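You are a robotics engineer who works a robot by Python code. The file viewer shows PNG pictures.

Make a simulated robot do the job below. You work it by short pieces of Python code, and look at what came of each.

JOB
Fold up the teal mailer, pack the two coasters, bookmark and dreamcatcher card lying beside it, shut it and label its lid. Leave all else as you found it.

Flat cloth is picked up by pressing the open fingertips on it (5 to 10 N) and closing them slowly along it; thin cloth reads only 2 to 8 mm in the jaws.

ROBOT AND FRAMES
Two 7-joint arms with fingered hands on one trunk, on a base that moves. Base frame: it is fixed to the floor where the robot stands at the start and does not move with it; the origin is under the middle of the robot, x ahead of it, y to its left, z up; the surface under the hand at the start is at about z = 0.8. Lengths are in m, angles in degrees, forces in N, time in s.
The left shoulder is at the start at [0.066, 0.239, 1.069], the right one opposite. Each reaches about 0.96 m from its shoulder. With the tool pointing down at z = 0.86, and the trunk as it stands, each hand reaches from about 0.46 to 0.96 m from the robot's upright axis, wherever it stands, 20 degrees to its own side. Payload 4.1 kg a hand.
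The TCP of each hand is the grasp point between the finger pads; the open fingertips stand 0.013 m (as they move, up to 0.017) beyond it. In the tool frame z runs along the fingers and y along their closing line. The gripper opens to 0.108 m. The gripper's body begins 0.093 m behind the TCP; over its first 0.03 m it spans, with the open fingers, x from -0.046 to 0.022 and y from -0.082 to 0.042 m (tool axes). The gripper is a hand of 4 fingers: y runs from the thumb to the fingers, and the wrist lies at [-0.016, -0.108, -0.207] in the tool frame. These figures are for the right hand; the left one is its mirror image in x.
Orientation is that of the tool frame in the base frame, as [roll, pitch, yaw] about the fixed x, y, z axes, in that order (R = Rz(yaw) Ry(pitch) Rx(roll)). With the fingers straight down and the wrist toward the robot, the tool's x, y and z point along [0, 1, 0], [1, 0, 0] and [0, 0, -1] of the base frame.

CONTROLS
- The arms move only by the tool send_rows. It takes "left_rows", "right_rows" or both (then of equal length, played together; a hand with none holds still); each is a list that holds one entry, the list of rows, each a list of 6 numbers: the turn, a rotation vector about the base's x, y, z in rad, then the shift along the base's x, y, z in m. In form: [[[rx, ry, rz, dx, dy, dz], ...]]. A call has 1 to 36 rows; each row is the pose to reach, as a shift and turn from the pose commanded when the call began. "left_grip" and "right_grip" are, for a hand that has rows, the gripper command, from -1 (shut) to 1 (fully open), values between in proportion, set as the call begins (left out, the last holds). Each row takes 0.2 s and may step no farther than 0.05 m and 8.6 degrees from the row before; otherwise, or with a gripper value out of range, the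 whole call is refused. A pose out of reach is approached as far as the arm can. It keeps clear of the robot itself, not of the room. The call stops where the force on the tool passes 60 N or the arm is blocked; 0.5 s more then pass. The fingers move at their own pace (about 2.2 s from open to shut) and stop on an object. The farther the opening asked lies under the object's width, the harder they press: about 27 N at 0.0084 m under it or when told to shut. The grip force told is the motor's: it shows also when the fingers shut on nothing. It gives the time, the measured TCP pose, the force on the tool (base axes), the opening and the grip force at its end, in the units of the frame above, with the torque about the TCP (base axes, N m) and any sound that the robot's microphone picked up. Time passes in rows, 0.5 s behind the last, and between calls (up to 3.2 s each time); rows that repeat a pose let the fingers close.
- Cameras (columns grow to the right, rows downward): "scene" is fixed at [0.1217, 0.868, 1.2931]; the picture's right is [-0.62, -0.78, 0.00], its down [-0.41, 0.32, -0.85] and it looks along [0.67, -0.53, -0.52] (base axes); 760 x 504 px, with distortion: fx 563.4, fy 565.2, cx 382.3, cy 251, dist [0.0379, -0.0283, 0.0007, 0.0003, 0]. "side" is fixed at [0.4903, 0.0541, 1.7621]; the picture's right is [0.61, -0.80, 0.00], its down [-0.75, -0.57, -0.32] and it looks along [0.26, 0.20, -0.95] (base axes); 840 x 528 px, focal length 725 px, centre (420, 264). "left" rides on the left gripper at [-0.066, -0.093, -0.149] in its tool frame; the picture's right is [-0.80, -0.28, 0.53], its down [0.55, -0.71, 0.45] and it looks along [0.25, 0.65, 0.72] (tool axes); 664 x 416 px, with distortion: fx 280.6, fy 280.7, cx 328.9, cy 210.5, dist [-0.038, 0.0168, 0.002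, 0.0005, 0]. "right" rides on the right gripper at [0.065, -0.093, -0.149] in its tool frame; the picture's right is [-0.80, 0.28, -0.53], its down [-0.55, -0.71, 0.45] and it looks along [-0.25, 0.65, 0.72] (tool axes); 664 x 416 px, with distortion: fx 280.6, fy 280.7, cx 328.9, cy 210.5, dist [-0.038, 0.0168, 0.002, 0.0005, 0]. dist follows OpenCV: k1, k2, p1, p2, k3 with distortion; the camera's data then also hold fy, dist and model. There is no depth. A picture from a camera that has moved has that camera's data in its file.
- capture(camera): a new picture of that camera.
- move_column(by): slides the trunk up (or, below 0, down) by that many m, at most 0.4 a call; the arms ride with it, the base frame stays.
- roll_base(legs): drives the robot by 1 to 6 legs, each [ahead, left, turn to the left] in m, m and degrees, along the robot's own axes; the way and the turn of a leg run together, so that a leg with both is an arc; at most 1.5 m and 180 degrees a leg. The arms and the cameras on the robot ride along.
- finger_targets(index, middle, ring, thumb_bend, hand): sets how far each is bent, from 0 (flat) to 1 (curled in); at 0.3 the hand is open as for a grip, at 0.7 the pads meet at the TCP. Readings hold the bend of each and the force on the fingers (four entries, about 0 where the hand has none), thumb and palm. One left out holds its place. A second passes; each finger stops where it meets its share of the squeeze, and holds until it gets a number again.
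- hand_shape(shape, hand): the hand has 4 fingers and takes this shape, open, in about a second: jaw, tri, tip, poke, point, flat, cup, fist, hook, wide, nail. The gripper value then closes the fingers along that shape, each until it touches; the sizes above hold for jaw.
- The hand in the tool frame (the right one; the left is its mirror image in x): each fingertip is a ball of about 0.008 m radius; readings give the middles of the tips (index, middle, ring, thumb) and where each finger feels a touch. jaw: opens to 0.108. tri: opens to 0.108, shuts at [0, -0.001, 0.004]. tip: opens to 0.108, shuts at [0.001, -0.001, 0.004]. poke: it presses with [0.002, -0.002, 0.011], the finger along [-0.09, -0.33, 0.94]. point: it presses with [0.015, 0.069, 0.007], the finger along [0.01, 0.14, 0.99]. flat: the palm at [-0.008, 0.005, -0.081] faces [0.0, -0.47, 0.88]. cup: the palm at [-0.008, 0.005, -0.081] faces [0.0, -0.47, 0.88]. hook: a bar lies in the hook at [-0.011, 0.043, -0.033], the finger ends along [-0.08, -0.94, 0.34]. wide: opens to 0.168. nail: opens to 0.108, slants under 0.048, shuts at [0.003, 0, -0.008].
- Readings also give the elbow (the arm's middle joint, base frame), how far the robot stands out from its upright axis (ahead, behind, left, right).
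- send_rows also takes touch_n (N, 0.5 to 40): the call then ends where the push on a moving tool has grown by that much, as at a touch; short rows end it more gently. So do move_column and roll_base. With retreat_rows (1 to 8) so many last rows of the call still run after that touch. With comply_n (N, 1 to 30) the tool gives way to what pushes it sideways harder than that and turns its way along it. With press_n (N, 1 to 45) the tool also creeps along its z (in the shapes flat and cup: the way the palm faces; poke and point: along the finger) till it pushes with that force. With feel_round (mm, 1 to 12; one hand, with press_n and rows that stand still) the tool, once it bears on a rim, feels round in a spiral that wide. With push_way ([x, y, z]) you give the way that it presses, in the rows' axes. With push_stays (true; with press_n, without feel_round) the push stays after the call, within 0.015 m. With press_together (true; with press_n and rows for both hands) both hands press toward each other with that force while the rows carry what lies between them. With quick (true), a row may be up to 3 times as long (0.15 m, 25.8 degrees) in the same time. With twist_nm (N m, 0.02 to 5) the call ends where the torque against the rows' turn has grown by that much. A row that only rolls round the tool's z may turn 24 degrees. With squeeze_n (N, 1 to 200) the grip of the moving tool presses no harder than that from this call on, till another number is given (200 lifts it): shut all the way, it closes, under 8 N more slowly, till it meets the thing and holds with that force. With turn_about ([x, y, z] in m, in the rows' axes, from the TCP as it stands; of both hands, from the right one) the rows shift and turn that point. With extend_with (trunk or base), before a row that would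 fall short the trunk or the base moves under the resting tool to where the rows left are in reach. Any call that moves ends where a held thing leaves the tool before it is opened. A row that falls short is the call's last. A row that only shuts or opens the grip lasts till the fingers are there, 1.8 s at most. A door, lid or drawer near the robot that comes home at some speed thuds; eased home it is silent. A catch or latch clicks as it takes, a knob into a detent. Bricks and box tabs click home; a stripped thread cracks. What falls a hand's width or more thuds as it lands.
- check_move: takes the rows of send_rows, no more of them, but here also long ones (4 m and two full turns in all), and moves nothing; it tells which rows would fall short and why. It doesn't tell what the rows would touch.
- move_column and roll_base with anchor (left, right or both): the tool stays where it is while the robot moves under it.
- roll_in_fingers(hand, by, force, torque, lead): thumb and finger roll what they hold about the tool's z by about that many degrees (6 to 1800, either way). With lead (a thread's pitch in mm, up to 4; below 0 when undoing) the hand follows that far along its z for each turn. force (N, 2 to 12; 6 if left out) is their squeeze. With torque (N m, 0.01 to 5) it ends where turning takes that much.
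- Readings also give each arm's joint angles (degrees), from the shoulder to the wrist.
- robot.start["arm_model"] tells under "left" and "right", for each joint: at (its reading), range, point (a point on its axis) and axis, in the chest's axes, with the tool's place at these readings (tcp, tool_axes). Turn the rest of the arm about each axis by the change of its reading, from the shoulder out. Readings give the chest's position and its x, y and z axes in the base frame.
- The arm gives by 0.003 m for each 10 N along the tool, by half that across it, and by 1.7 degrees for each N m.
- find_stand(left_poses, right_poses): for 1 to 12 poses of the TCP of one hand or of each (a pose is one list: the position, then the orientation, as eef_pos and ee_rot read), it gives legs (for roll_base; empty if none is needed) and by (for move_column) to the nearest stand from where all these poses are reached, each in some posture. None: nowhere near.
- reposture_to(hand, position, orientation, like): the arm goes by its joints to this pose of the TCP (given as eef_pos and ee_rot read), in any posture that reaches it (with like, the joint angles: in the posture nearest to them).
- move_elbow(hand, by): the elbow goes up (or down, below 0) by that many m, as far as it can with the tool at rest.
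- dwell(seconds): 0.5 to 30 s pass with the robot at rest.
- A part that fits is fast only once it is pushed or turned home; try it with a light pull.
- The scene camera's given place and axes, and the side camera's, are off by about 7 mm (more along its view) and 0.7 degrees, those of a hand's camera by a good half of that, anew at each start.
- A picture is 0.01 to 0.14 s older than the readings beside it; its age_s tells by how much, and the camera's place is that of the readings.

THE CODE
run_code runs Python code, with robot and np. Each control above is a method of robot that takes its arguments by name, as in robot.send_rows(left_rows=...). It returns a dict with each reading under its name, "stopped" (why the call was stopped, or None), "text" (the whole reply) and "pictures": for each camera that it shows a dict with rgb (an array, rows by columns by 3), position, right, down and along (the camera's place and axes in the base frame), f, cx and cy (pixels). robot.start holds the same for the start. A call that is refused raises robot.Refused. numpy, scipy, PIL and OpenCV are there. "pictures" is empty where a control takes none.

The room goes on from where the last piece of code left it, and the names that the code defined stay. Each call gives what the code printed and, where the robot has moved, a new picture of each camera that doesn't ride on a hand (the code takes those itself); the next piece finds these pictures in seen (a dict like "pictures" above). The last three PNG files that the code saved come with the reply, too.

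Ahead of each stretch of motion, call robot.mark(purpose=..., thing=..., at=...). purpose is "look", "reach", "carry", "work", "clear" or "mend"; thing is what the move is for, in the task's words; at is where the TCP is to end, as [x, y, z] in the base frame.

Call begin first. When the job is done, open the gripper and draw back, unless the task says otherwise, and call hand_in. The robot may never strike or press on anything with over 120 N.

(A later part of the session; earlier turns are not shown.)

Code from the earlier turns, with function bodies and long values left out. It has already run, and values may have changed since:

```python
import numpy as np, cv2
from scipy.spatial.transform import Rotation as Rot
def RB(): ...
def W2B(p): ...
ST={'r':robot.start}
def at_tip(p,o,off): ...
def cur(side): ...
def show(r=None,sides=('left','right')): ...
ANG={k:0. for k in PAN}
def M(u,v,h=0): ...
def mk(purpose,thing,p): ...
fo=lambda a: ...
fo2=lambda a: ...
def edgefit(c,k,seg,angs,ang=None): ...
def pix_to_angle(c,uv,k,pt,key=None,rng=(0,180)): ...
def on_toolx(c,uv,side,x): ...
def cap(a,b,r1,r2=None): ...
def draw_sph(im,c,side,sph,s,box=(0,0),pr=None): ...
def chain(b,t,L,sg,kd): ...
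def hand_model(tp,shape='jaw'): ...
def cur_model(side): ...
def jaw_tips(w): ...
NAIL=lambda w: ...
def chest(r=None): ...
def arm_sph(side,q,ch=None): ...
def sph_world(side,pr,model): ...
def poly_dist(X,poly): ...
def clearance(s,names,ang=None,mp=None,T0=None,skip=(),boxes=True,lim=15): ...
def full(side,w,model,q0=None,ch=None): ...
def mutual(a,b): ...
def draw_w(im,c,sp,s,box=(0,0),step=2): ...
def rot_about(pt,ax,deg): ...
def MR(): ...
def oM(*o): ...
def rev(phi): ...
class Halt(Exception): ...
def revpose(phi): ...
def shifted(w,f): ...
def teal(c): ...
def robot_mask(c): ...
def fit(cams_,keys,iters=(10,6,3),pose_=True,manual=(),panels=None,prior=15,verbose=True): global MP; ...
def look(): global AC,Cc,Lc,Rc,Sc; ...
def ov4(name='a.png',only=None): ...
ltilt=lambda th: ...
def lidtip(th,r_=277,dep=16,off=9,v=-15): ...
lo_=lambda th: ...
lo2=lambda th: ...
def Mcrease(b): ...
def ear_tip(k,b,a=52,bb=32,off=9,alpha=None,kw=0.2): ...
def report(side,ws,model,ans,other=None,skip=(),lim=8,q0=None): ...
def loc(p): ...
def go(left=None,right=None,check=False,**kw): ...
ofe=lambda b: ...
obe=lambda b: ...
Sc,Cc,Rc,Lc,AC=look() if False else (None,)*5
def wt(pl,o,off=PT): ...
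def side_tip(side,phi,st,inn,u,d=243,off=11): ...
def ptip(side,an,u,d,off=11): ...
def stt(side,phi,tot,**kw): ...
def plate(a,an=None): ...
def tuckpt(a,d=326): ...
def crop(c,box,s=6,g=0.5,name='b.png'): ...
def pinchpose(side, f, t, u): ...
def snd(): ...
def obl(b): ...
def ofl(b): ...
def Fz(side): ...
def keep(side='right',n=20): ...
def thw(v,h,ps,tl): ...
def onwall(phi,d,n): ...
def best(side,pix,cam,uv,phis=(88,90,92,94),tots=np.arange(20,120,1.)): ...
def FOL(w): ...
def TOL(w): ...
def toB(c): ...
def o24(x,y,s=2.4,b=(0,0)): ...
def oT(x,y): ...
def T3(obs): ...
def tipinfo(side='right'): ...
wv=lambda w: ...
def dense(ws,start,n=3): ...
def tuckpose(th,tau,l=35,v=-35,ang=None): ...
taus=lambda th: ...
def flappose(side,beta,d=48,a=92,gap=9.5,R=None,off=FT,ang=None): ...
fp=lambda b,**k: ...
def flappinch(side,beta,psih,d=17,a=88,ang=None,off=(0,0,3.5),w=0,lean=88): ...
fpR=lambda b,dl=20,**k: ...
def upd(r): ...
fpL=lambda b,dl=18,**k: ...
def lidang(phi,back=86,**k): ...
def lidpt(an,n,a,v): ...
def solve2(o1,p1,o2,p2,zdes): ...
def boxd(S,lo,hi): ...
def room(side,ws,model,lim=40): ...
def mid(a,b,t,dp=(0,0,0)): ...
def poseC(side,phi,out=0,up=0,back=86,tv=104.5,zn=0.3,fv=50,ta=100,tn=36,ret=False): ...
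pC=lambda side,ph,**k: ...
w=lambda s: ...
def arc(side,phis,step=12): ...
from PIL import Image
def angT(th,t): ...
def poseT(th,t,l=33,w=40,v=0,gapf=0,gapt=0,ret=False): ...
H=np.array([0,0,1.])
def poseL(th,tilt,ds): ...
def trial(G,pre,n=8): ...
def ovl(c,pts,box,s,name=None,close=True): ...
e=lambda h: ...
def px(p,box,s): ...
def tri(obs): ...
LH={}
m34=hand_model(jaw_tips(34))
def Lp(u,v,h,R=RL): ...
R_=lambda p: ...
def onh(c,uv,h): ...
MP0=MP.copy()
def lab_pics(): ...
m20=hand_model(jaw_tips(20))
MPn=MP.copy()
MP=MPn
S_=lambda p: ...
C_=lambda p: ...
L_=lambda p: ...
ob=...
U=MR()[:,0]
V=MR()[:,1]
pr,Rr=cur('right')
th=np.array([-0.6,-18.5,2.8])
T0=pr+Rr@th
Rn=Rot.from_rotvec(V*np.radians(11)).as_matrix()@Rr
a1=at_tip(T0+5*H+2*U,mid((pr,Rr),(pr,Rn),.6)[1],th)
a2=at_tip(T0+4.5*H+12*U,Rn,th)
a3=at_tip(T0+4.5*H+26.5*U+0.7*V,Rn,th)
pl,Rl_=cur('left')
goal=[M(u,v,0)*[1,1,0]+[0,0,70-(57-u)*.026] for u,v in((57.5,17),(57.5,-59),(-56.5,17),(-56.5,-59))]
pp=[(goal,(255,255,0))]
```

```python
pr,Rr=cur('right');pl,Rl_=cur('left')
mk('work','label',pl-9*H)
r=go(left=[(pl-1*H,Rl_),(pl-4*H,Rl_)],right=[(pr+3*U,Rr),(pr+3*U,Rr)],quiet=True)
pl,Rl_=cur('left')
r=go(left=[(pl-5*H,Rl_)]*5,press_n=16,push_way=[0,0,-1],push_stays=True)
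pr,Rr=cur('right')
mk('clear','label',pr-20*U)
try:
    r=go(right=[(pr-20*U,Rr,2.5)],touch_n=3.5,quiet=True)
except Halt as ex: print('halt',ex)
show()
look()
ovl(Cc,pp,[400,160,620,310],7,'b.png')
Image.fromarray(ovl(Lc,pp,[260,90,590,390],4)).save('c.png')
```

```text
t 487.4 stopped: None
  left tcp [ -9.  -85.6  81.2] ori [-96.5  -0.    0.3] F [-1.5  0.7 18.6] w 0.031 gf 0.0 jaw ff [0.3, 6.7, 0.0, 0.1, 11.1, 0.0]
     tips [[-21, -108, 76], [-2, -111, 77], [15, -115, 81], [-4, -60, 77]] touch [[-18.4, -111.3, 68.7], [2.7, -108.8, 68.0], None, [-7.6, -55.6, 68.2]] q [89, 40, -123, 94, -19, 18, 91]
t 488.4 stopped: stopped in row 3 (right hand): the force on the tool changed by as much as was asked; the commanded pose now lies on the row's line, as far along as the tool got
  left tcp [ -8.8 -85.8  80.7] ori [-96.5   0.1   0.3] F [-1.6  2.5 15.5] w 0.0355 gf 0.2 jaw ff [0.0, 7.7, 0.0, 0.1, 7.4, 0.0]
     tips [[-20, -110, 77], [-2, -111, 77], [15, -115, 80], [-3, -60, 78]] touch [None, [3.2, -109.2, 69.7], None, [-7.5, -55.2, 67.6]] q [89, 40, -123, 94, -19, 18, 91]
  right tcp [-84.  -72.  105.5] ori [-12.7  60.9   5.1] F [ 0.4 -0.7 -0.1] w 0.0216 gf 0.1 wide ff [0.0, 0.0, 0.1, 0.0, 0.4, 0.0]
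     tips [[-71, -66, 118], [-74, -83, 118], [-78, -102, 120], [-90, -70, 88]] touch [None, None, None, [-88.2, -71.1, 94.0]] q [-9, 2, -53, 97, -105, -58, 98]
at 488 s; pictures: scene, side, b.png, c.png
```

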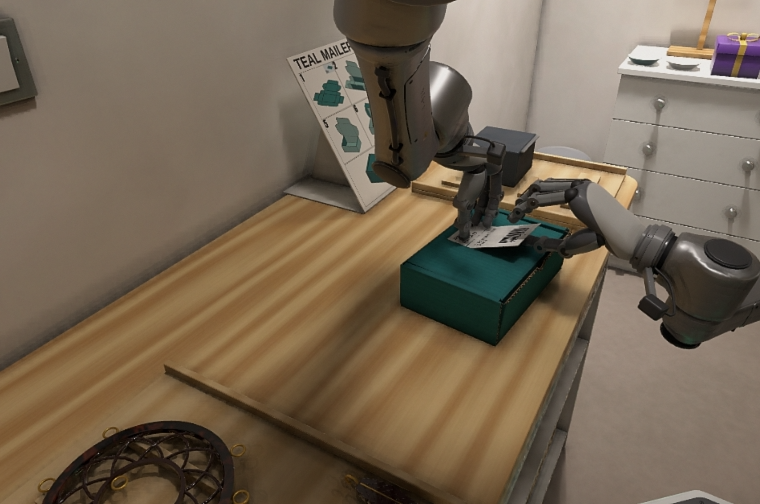

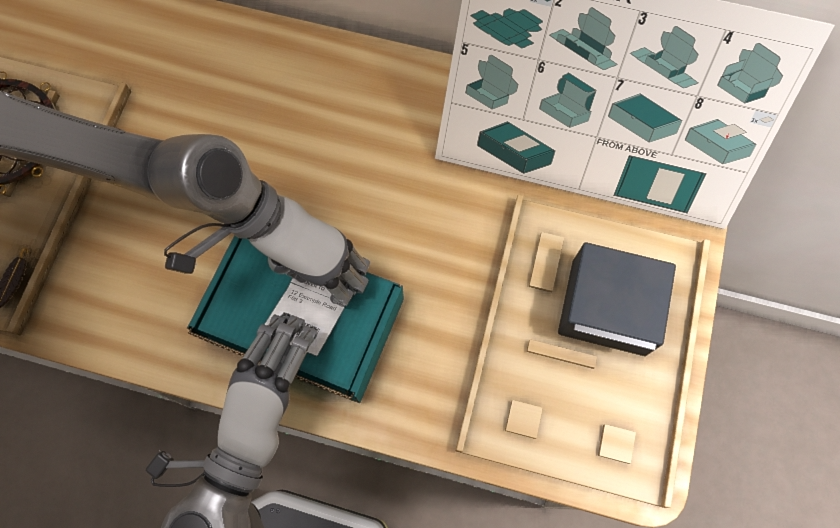

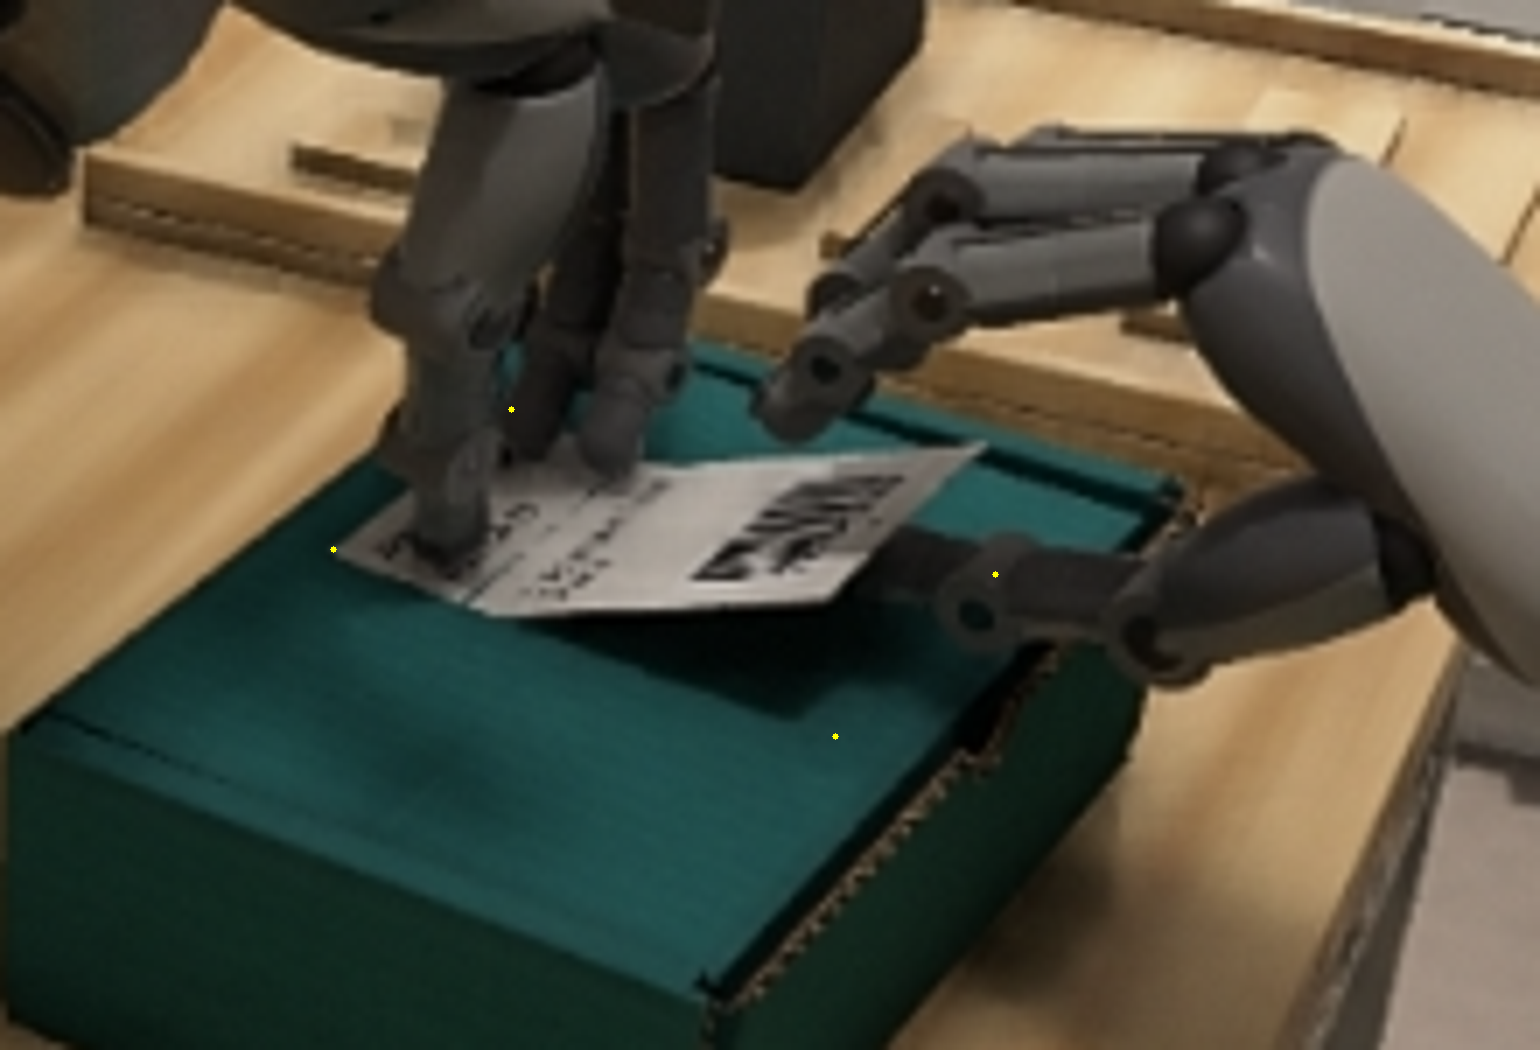

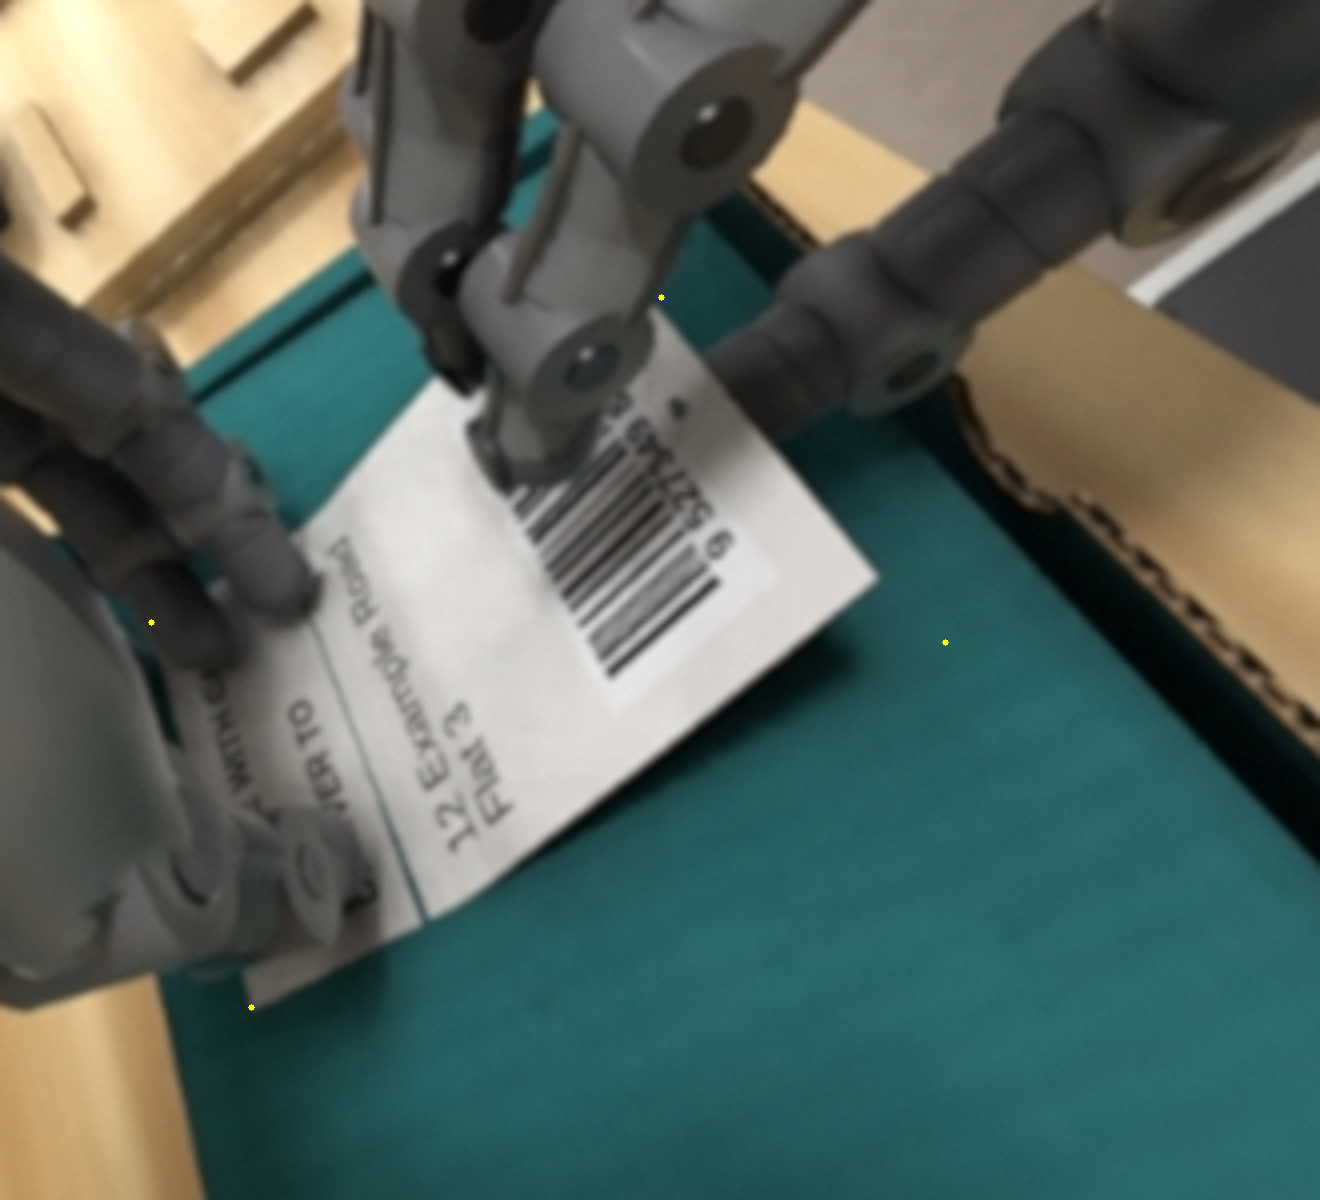

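```python
pr,Rr=cur('right');T0=pr+Rr@th;print(loc(T0),loc(W2B(np.array(ST['r']['right_eef_pos']))*1000),loc(pr))
Lf=full('left',cur('left'),m34)
def peel(d,du=0,dh=0): return at_tip(T0+du*U+dh*H,Rot.from_rotvec(V*np.radians(d)).as_matrix()@Rr,th)
ws=[peel(d) for d in (15,25,35,45,55)]
report('right',ws,m20,ANG,other=Lf,lim=15)
pl,Rl_=cur('left');R2=oM(-90,0,-15);Lb=at_tip(pl+Rl_@np.array([5,0,8.]),R2,[5,0,8.])
report('right',ws,m20,ANG,other=full('left',Lb,m34),lim=5)
go(right=ws,check=True)
for w in ws: print(np.round([loc(w[0]+w[1]@np.array(t,float)) for t in jaw_tips(21)]).tolist())
```

```text
[-47.6 -16.7  88. ] [-41.1 -17.  105.5] [-41.1 -17.  105.5]
0 [-80 -73 103] {'thumbtip/lid': 10} ('ring', 'index', 28) [103 -51  76] 
1 [-77 -73 101] {'thumbtip/lid': 10} ('middle', 'palm', 20) [107 -51  59] 
2 [-75 -73  99] {'thumbtip/lid': 10} ('middle', 'palm', 10) [109 -57  43] 
3 [-74 -73  96] {'thumbtip/lid': 10} ('ring', 'index', 3) [111 -72  36] 
4 [-73 -73  93] {'indextip/lid': 12, 'middletip/lid': 12, 'thumbtip/lid': 10} ('ring', 'index', -5) [111 -87  34] 
0 [-80 -73 103] {} ('ringtip', 'index', 44) [103 -51  76] 
1 [-77 -73 101] {} ('ring', 'index', 36) [107 -51  59] 
2 [-75 -73  99] {} ('ring', 'index', 29) [109 -57  43] 
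3 [-74 -73  96] {} ('ring', 'index', 22) [111 -72  36] 
4 [-73 -73  93] {} ('ring', 'index', 12) [111 -87  34] 
10 rows: every row is in reach
[[-21.0, -9.0, 114.0], [-21.0, -28.0, 113.0], [-25.0, -46.0, 115.0], [-48.0, -17.0, 88.0]]
[[-17.0, -9.0, 109.0], [-17.0, -28.0, 108.0], [-20.0, -46.0, 111.0], [-48.0, -17.0, 88.0]]
[[-14.0, -9.0, 103.0], [-14.0, -28.0, 103.0], [-17.0, -46.0, 106.0], [-48.0, -17.0, 88.0]]
[[-12.0, -9.0, 97.0], [-12.0, -28.0, 97.0], [-14.0, -46.0, 100.0], [-48.0, -17.0, 88.0]]
[[-11.0, -9.0, 91.0], [-11.0, -28.0, 91.0], [-12.0, -46.0, 94.0], [-48.0, -17.0, 88.0]]
at 488 s; pictures: scene, side
```

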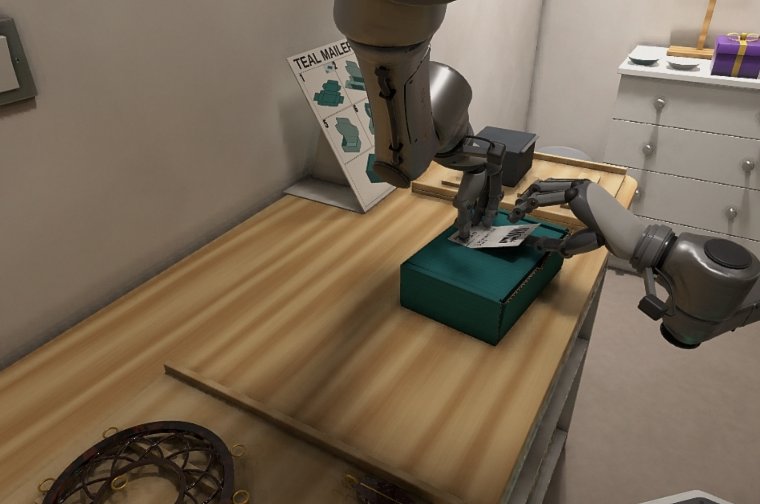

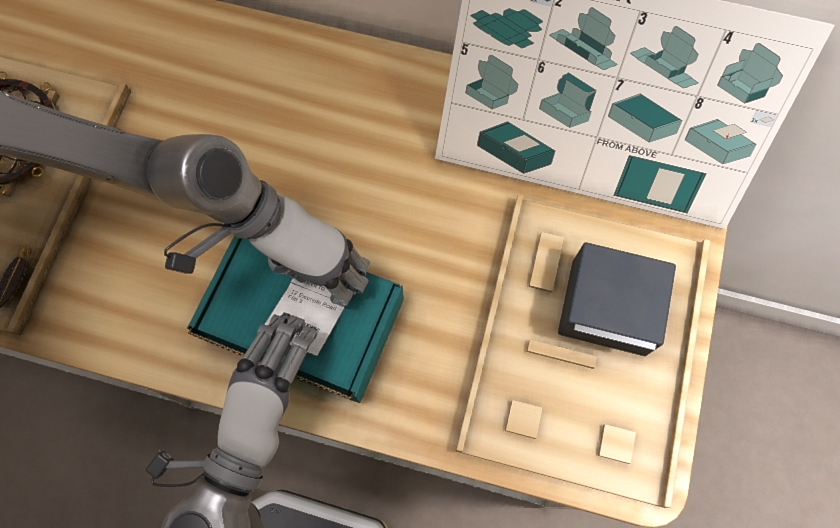

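```python
ws=[(*peel(d,du=-d*0.06),4) for d in (7,14,21,28,35)]
mk('clear','label',ws[-1][0])
try:
    r=go(right=ws,press_n=4,push_way=list(RB()@(-U)),quiet=True)
except Halt as ex: print('halt',ex)
show();print([l for l in ST['r']['text'].split('\n') if 'sound' in l or 'press' in l])
look()
ovl(Cc,pp,[400,160,620,310],7,'b.png')
Image.fromarray(np.vstack([ovl(Lc,pp,[260,90,590,340],4),ovl(Rc,pp,[150,150,480,400],4)])).save('c.png')
```

```text
t 489.8 stopped: stopped in row 5 (right hand): the arm was blocked (hand on something outside); the commanded pose is now the measured one
  left tcp [ -8.6 -83.8  81. ] ori [-96.5  -0.    0.3] F [-2.9  2.5 15.6] w 0.0355 gf 0.0 jaw ff [0.0, 7.0, 0.0, 0.0, 9.4, 0.0]
     tips [[-20, -108, 78], [-1, -110, 77], [15, -113, 80], [-4, -59, 78]] touch [None, [3.2, -108.2, 69.4], None, [-7.3, -54.2, 68.1]] q [89, 40, -123, 94, -19, 18, 91]
  right tcp [-84.  -73.1 103.2] ori [-11.3  41.    2.6] F [ 0.6 -0.6  0.2] w 0.0184 gf 0.0 wide ff [0.0, 0.0, 0.0, 0.0, 0.1, 0.0]
     tips [[-67, -67, 111], [-70, -85, 111], [-74, -103, 114], [-95, -72, 90]] touch None q [-15, -7, -51, 106, -82, -55, 69]
halt stopped in row 5 (right hand): the arm was blocked (hand on something outside); the commanded pose is now the measured one
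t 489.8 stopped: stopped in row 5 (right hand): the arm was blocked (hand on something outside); the commanded pose is now the measured one
  left tcp [ -8.6 -83.8  81. ] ori [-96.5  -0.    0.3] F [-2.9  2.5 15.6] w 0.0355 gf 0.0 jaw ff [0.0, 7.0, 0.0, 0.0, 9.4, 0.0]
     tips [[-20, -108, 78], [-1, -110, 77], [15, -113, 80], [-4, -59, 78]] touch [None, [3.2, -108.2, 69.4], None, [-7.3, -54.2, 68.1]] q [89, 40, -123, 94, -19, 18, 91]
  right tcp [-84.  -73.1 103.2] ori [-11.3  41.    2.6] F [ 0.6 -0.6  0.2] w 0.0184 gf 0.0 wide ff [0.0, 0.0, 0.0, 0.0, 0.1, 0.0]
     tips [[-67, -67, 111], [-70, -85, 111], [-74, -103, 114], [-95, -72, 90]] touch None q [-15, -7, -51, 106, -82, -55, 69]
['left_still pressing with: 16']
at 490 s; pictures: scene, side, b.png, c.png
```

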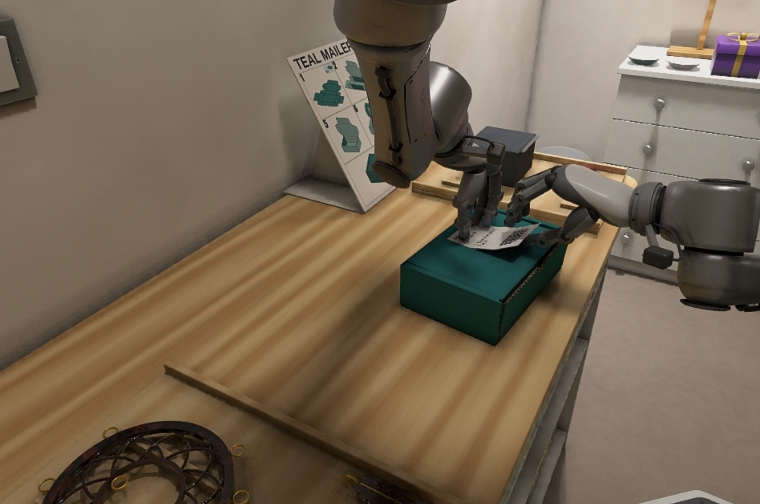

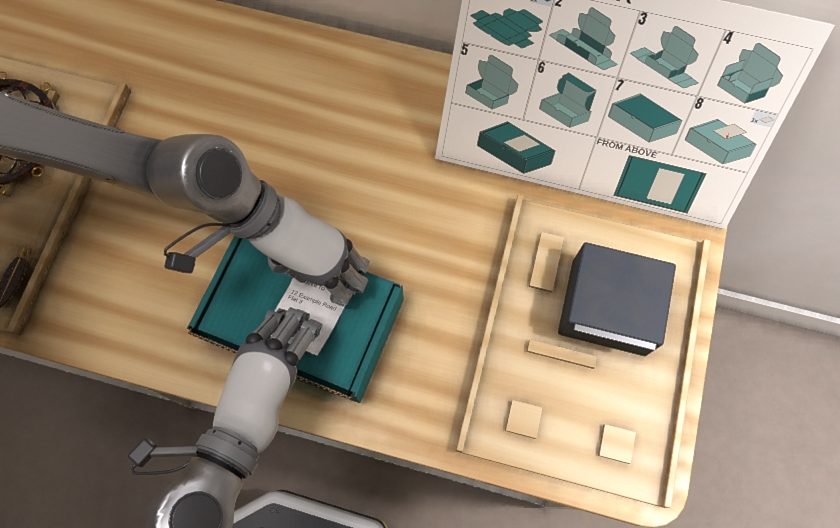

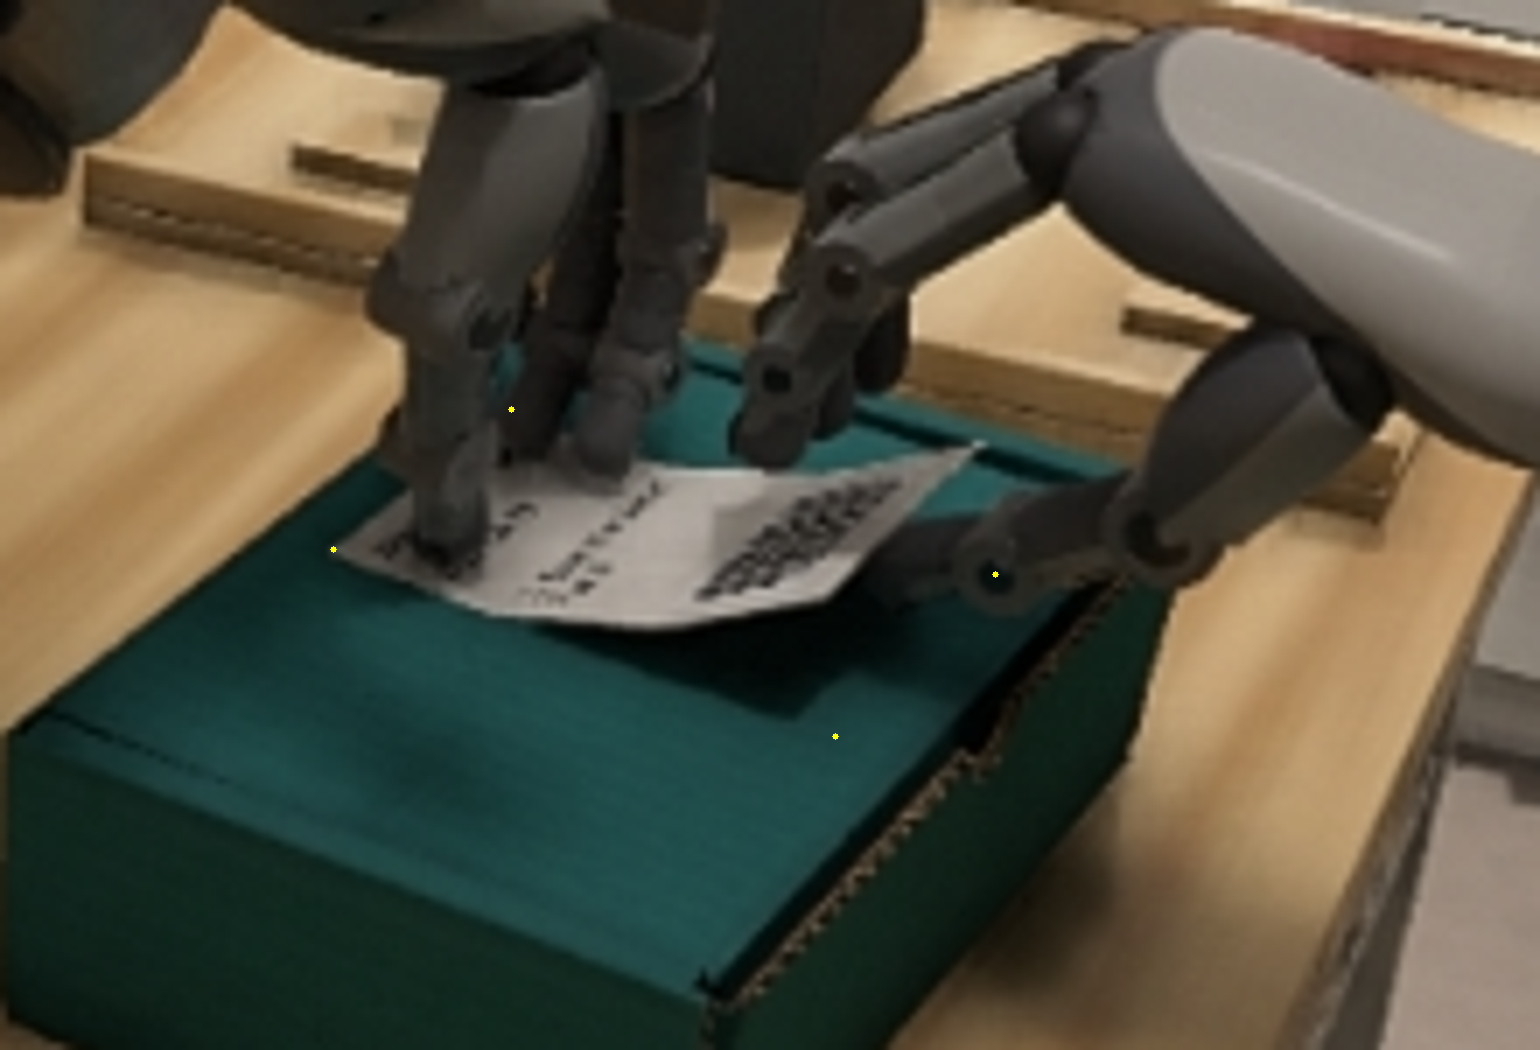

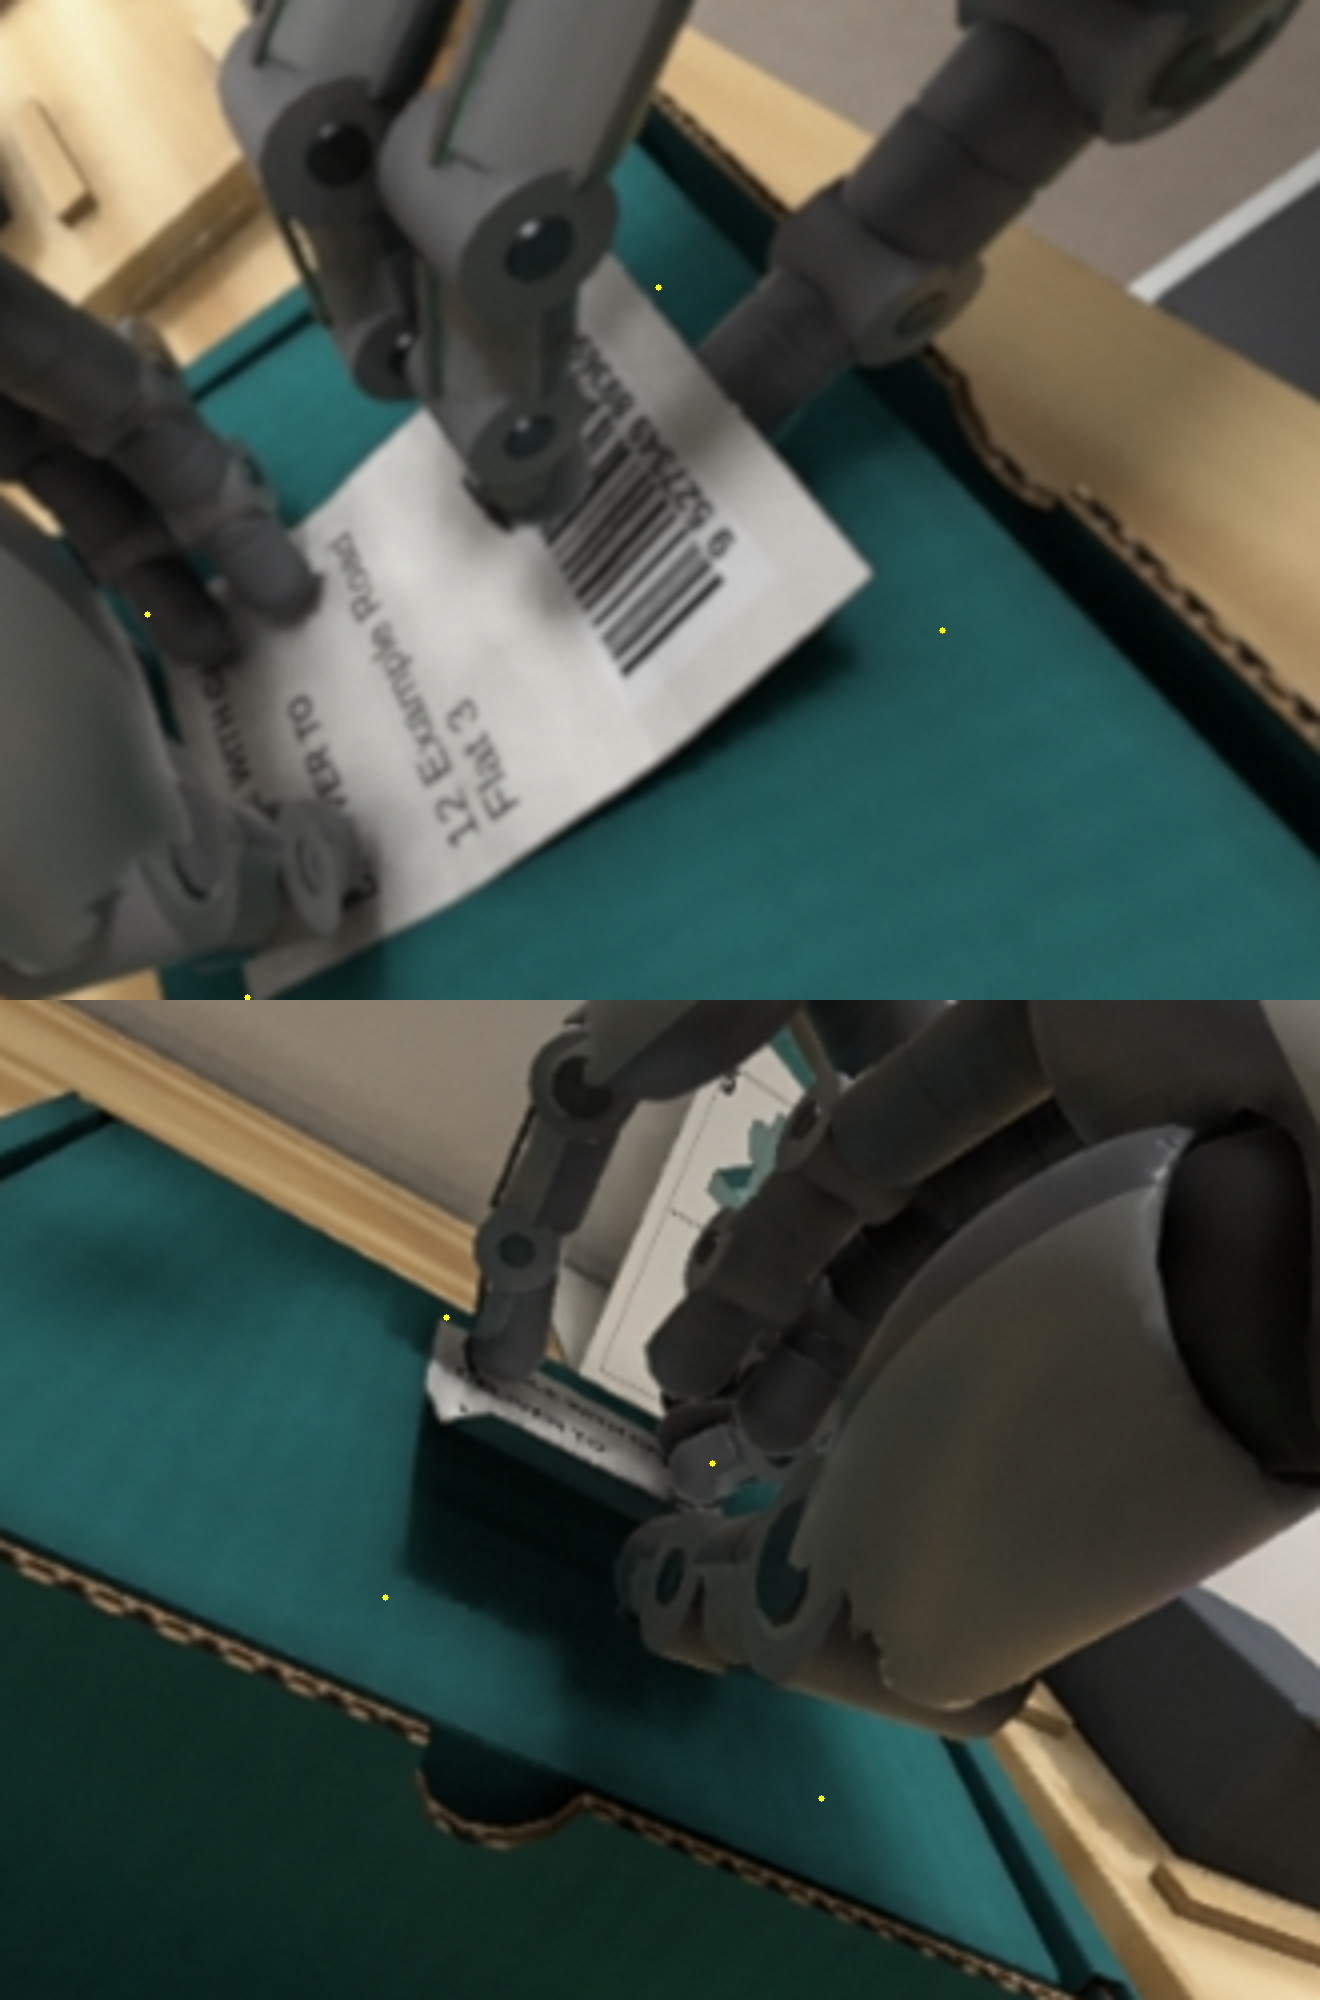

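```python
pr,Rr=cur('right')
mk('clear','label',pr-30*U+3*H)
try:
    r=go(right=[(pr-10*U,Rr,3.4),(pr-30*U+3*H,Rr,5)],touch_n=3,quiet=True)
except Halt as ex: print('halt',ex)
show()
look()
ovl(Cc,pp,[400,160,620,310],7,'b.png')
Image.fromarray(np.vstack([ovl(Lc,pp,[260,90,590,340],4),ovl(Rc,pp,[150,150,480,400],4)])).save('c.png')
```

```text
t 492.0 stopped: None
  left tcp [ -7.4 -85.6  82. ] ori [-96.4   0.1   0.3] F [-1.3  1.5 16.4] w 0.0334 gf 0.0 jaw ff [0.1, 8.0, 0.0, 0.0, 8.6, 0.1]
     tips [[-19, -110, 79], [0, -111, 78], [16, -115, 81], [-3, -61, 79]] touch [None, [4.2, -108.3, 69.3], None, [-5.3, -56.9, 68.8]] q [89, 40, -123, 94, -19, 18, 91]
  right tcp [-111.2  -70.1  105.3] ori [-11.2  41.1   2.8] F [0.6 0.2 0.2] w 0.0184 gf 0.0 wide ff [0.0, 0.0, 0.0, 0.0, 0.0, 0.1]
     tips [[-94, -64, 113], [-97, -82, 113], [-101, -101, 116], [-122, -69, 92]] touch None q [-10, 0, -60, 109, -79, -67, 72]
at 492 s; pictures: scene, side, b.png, c.png
```

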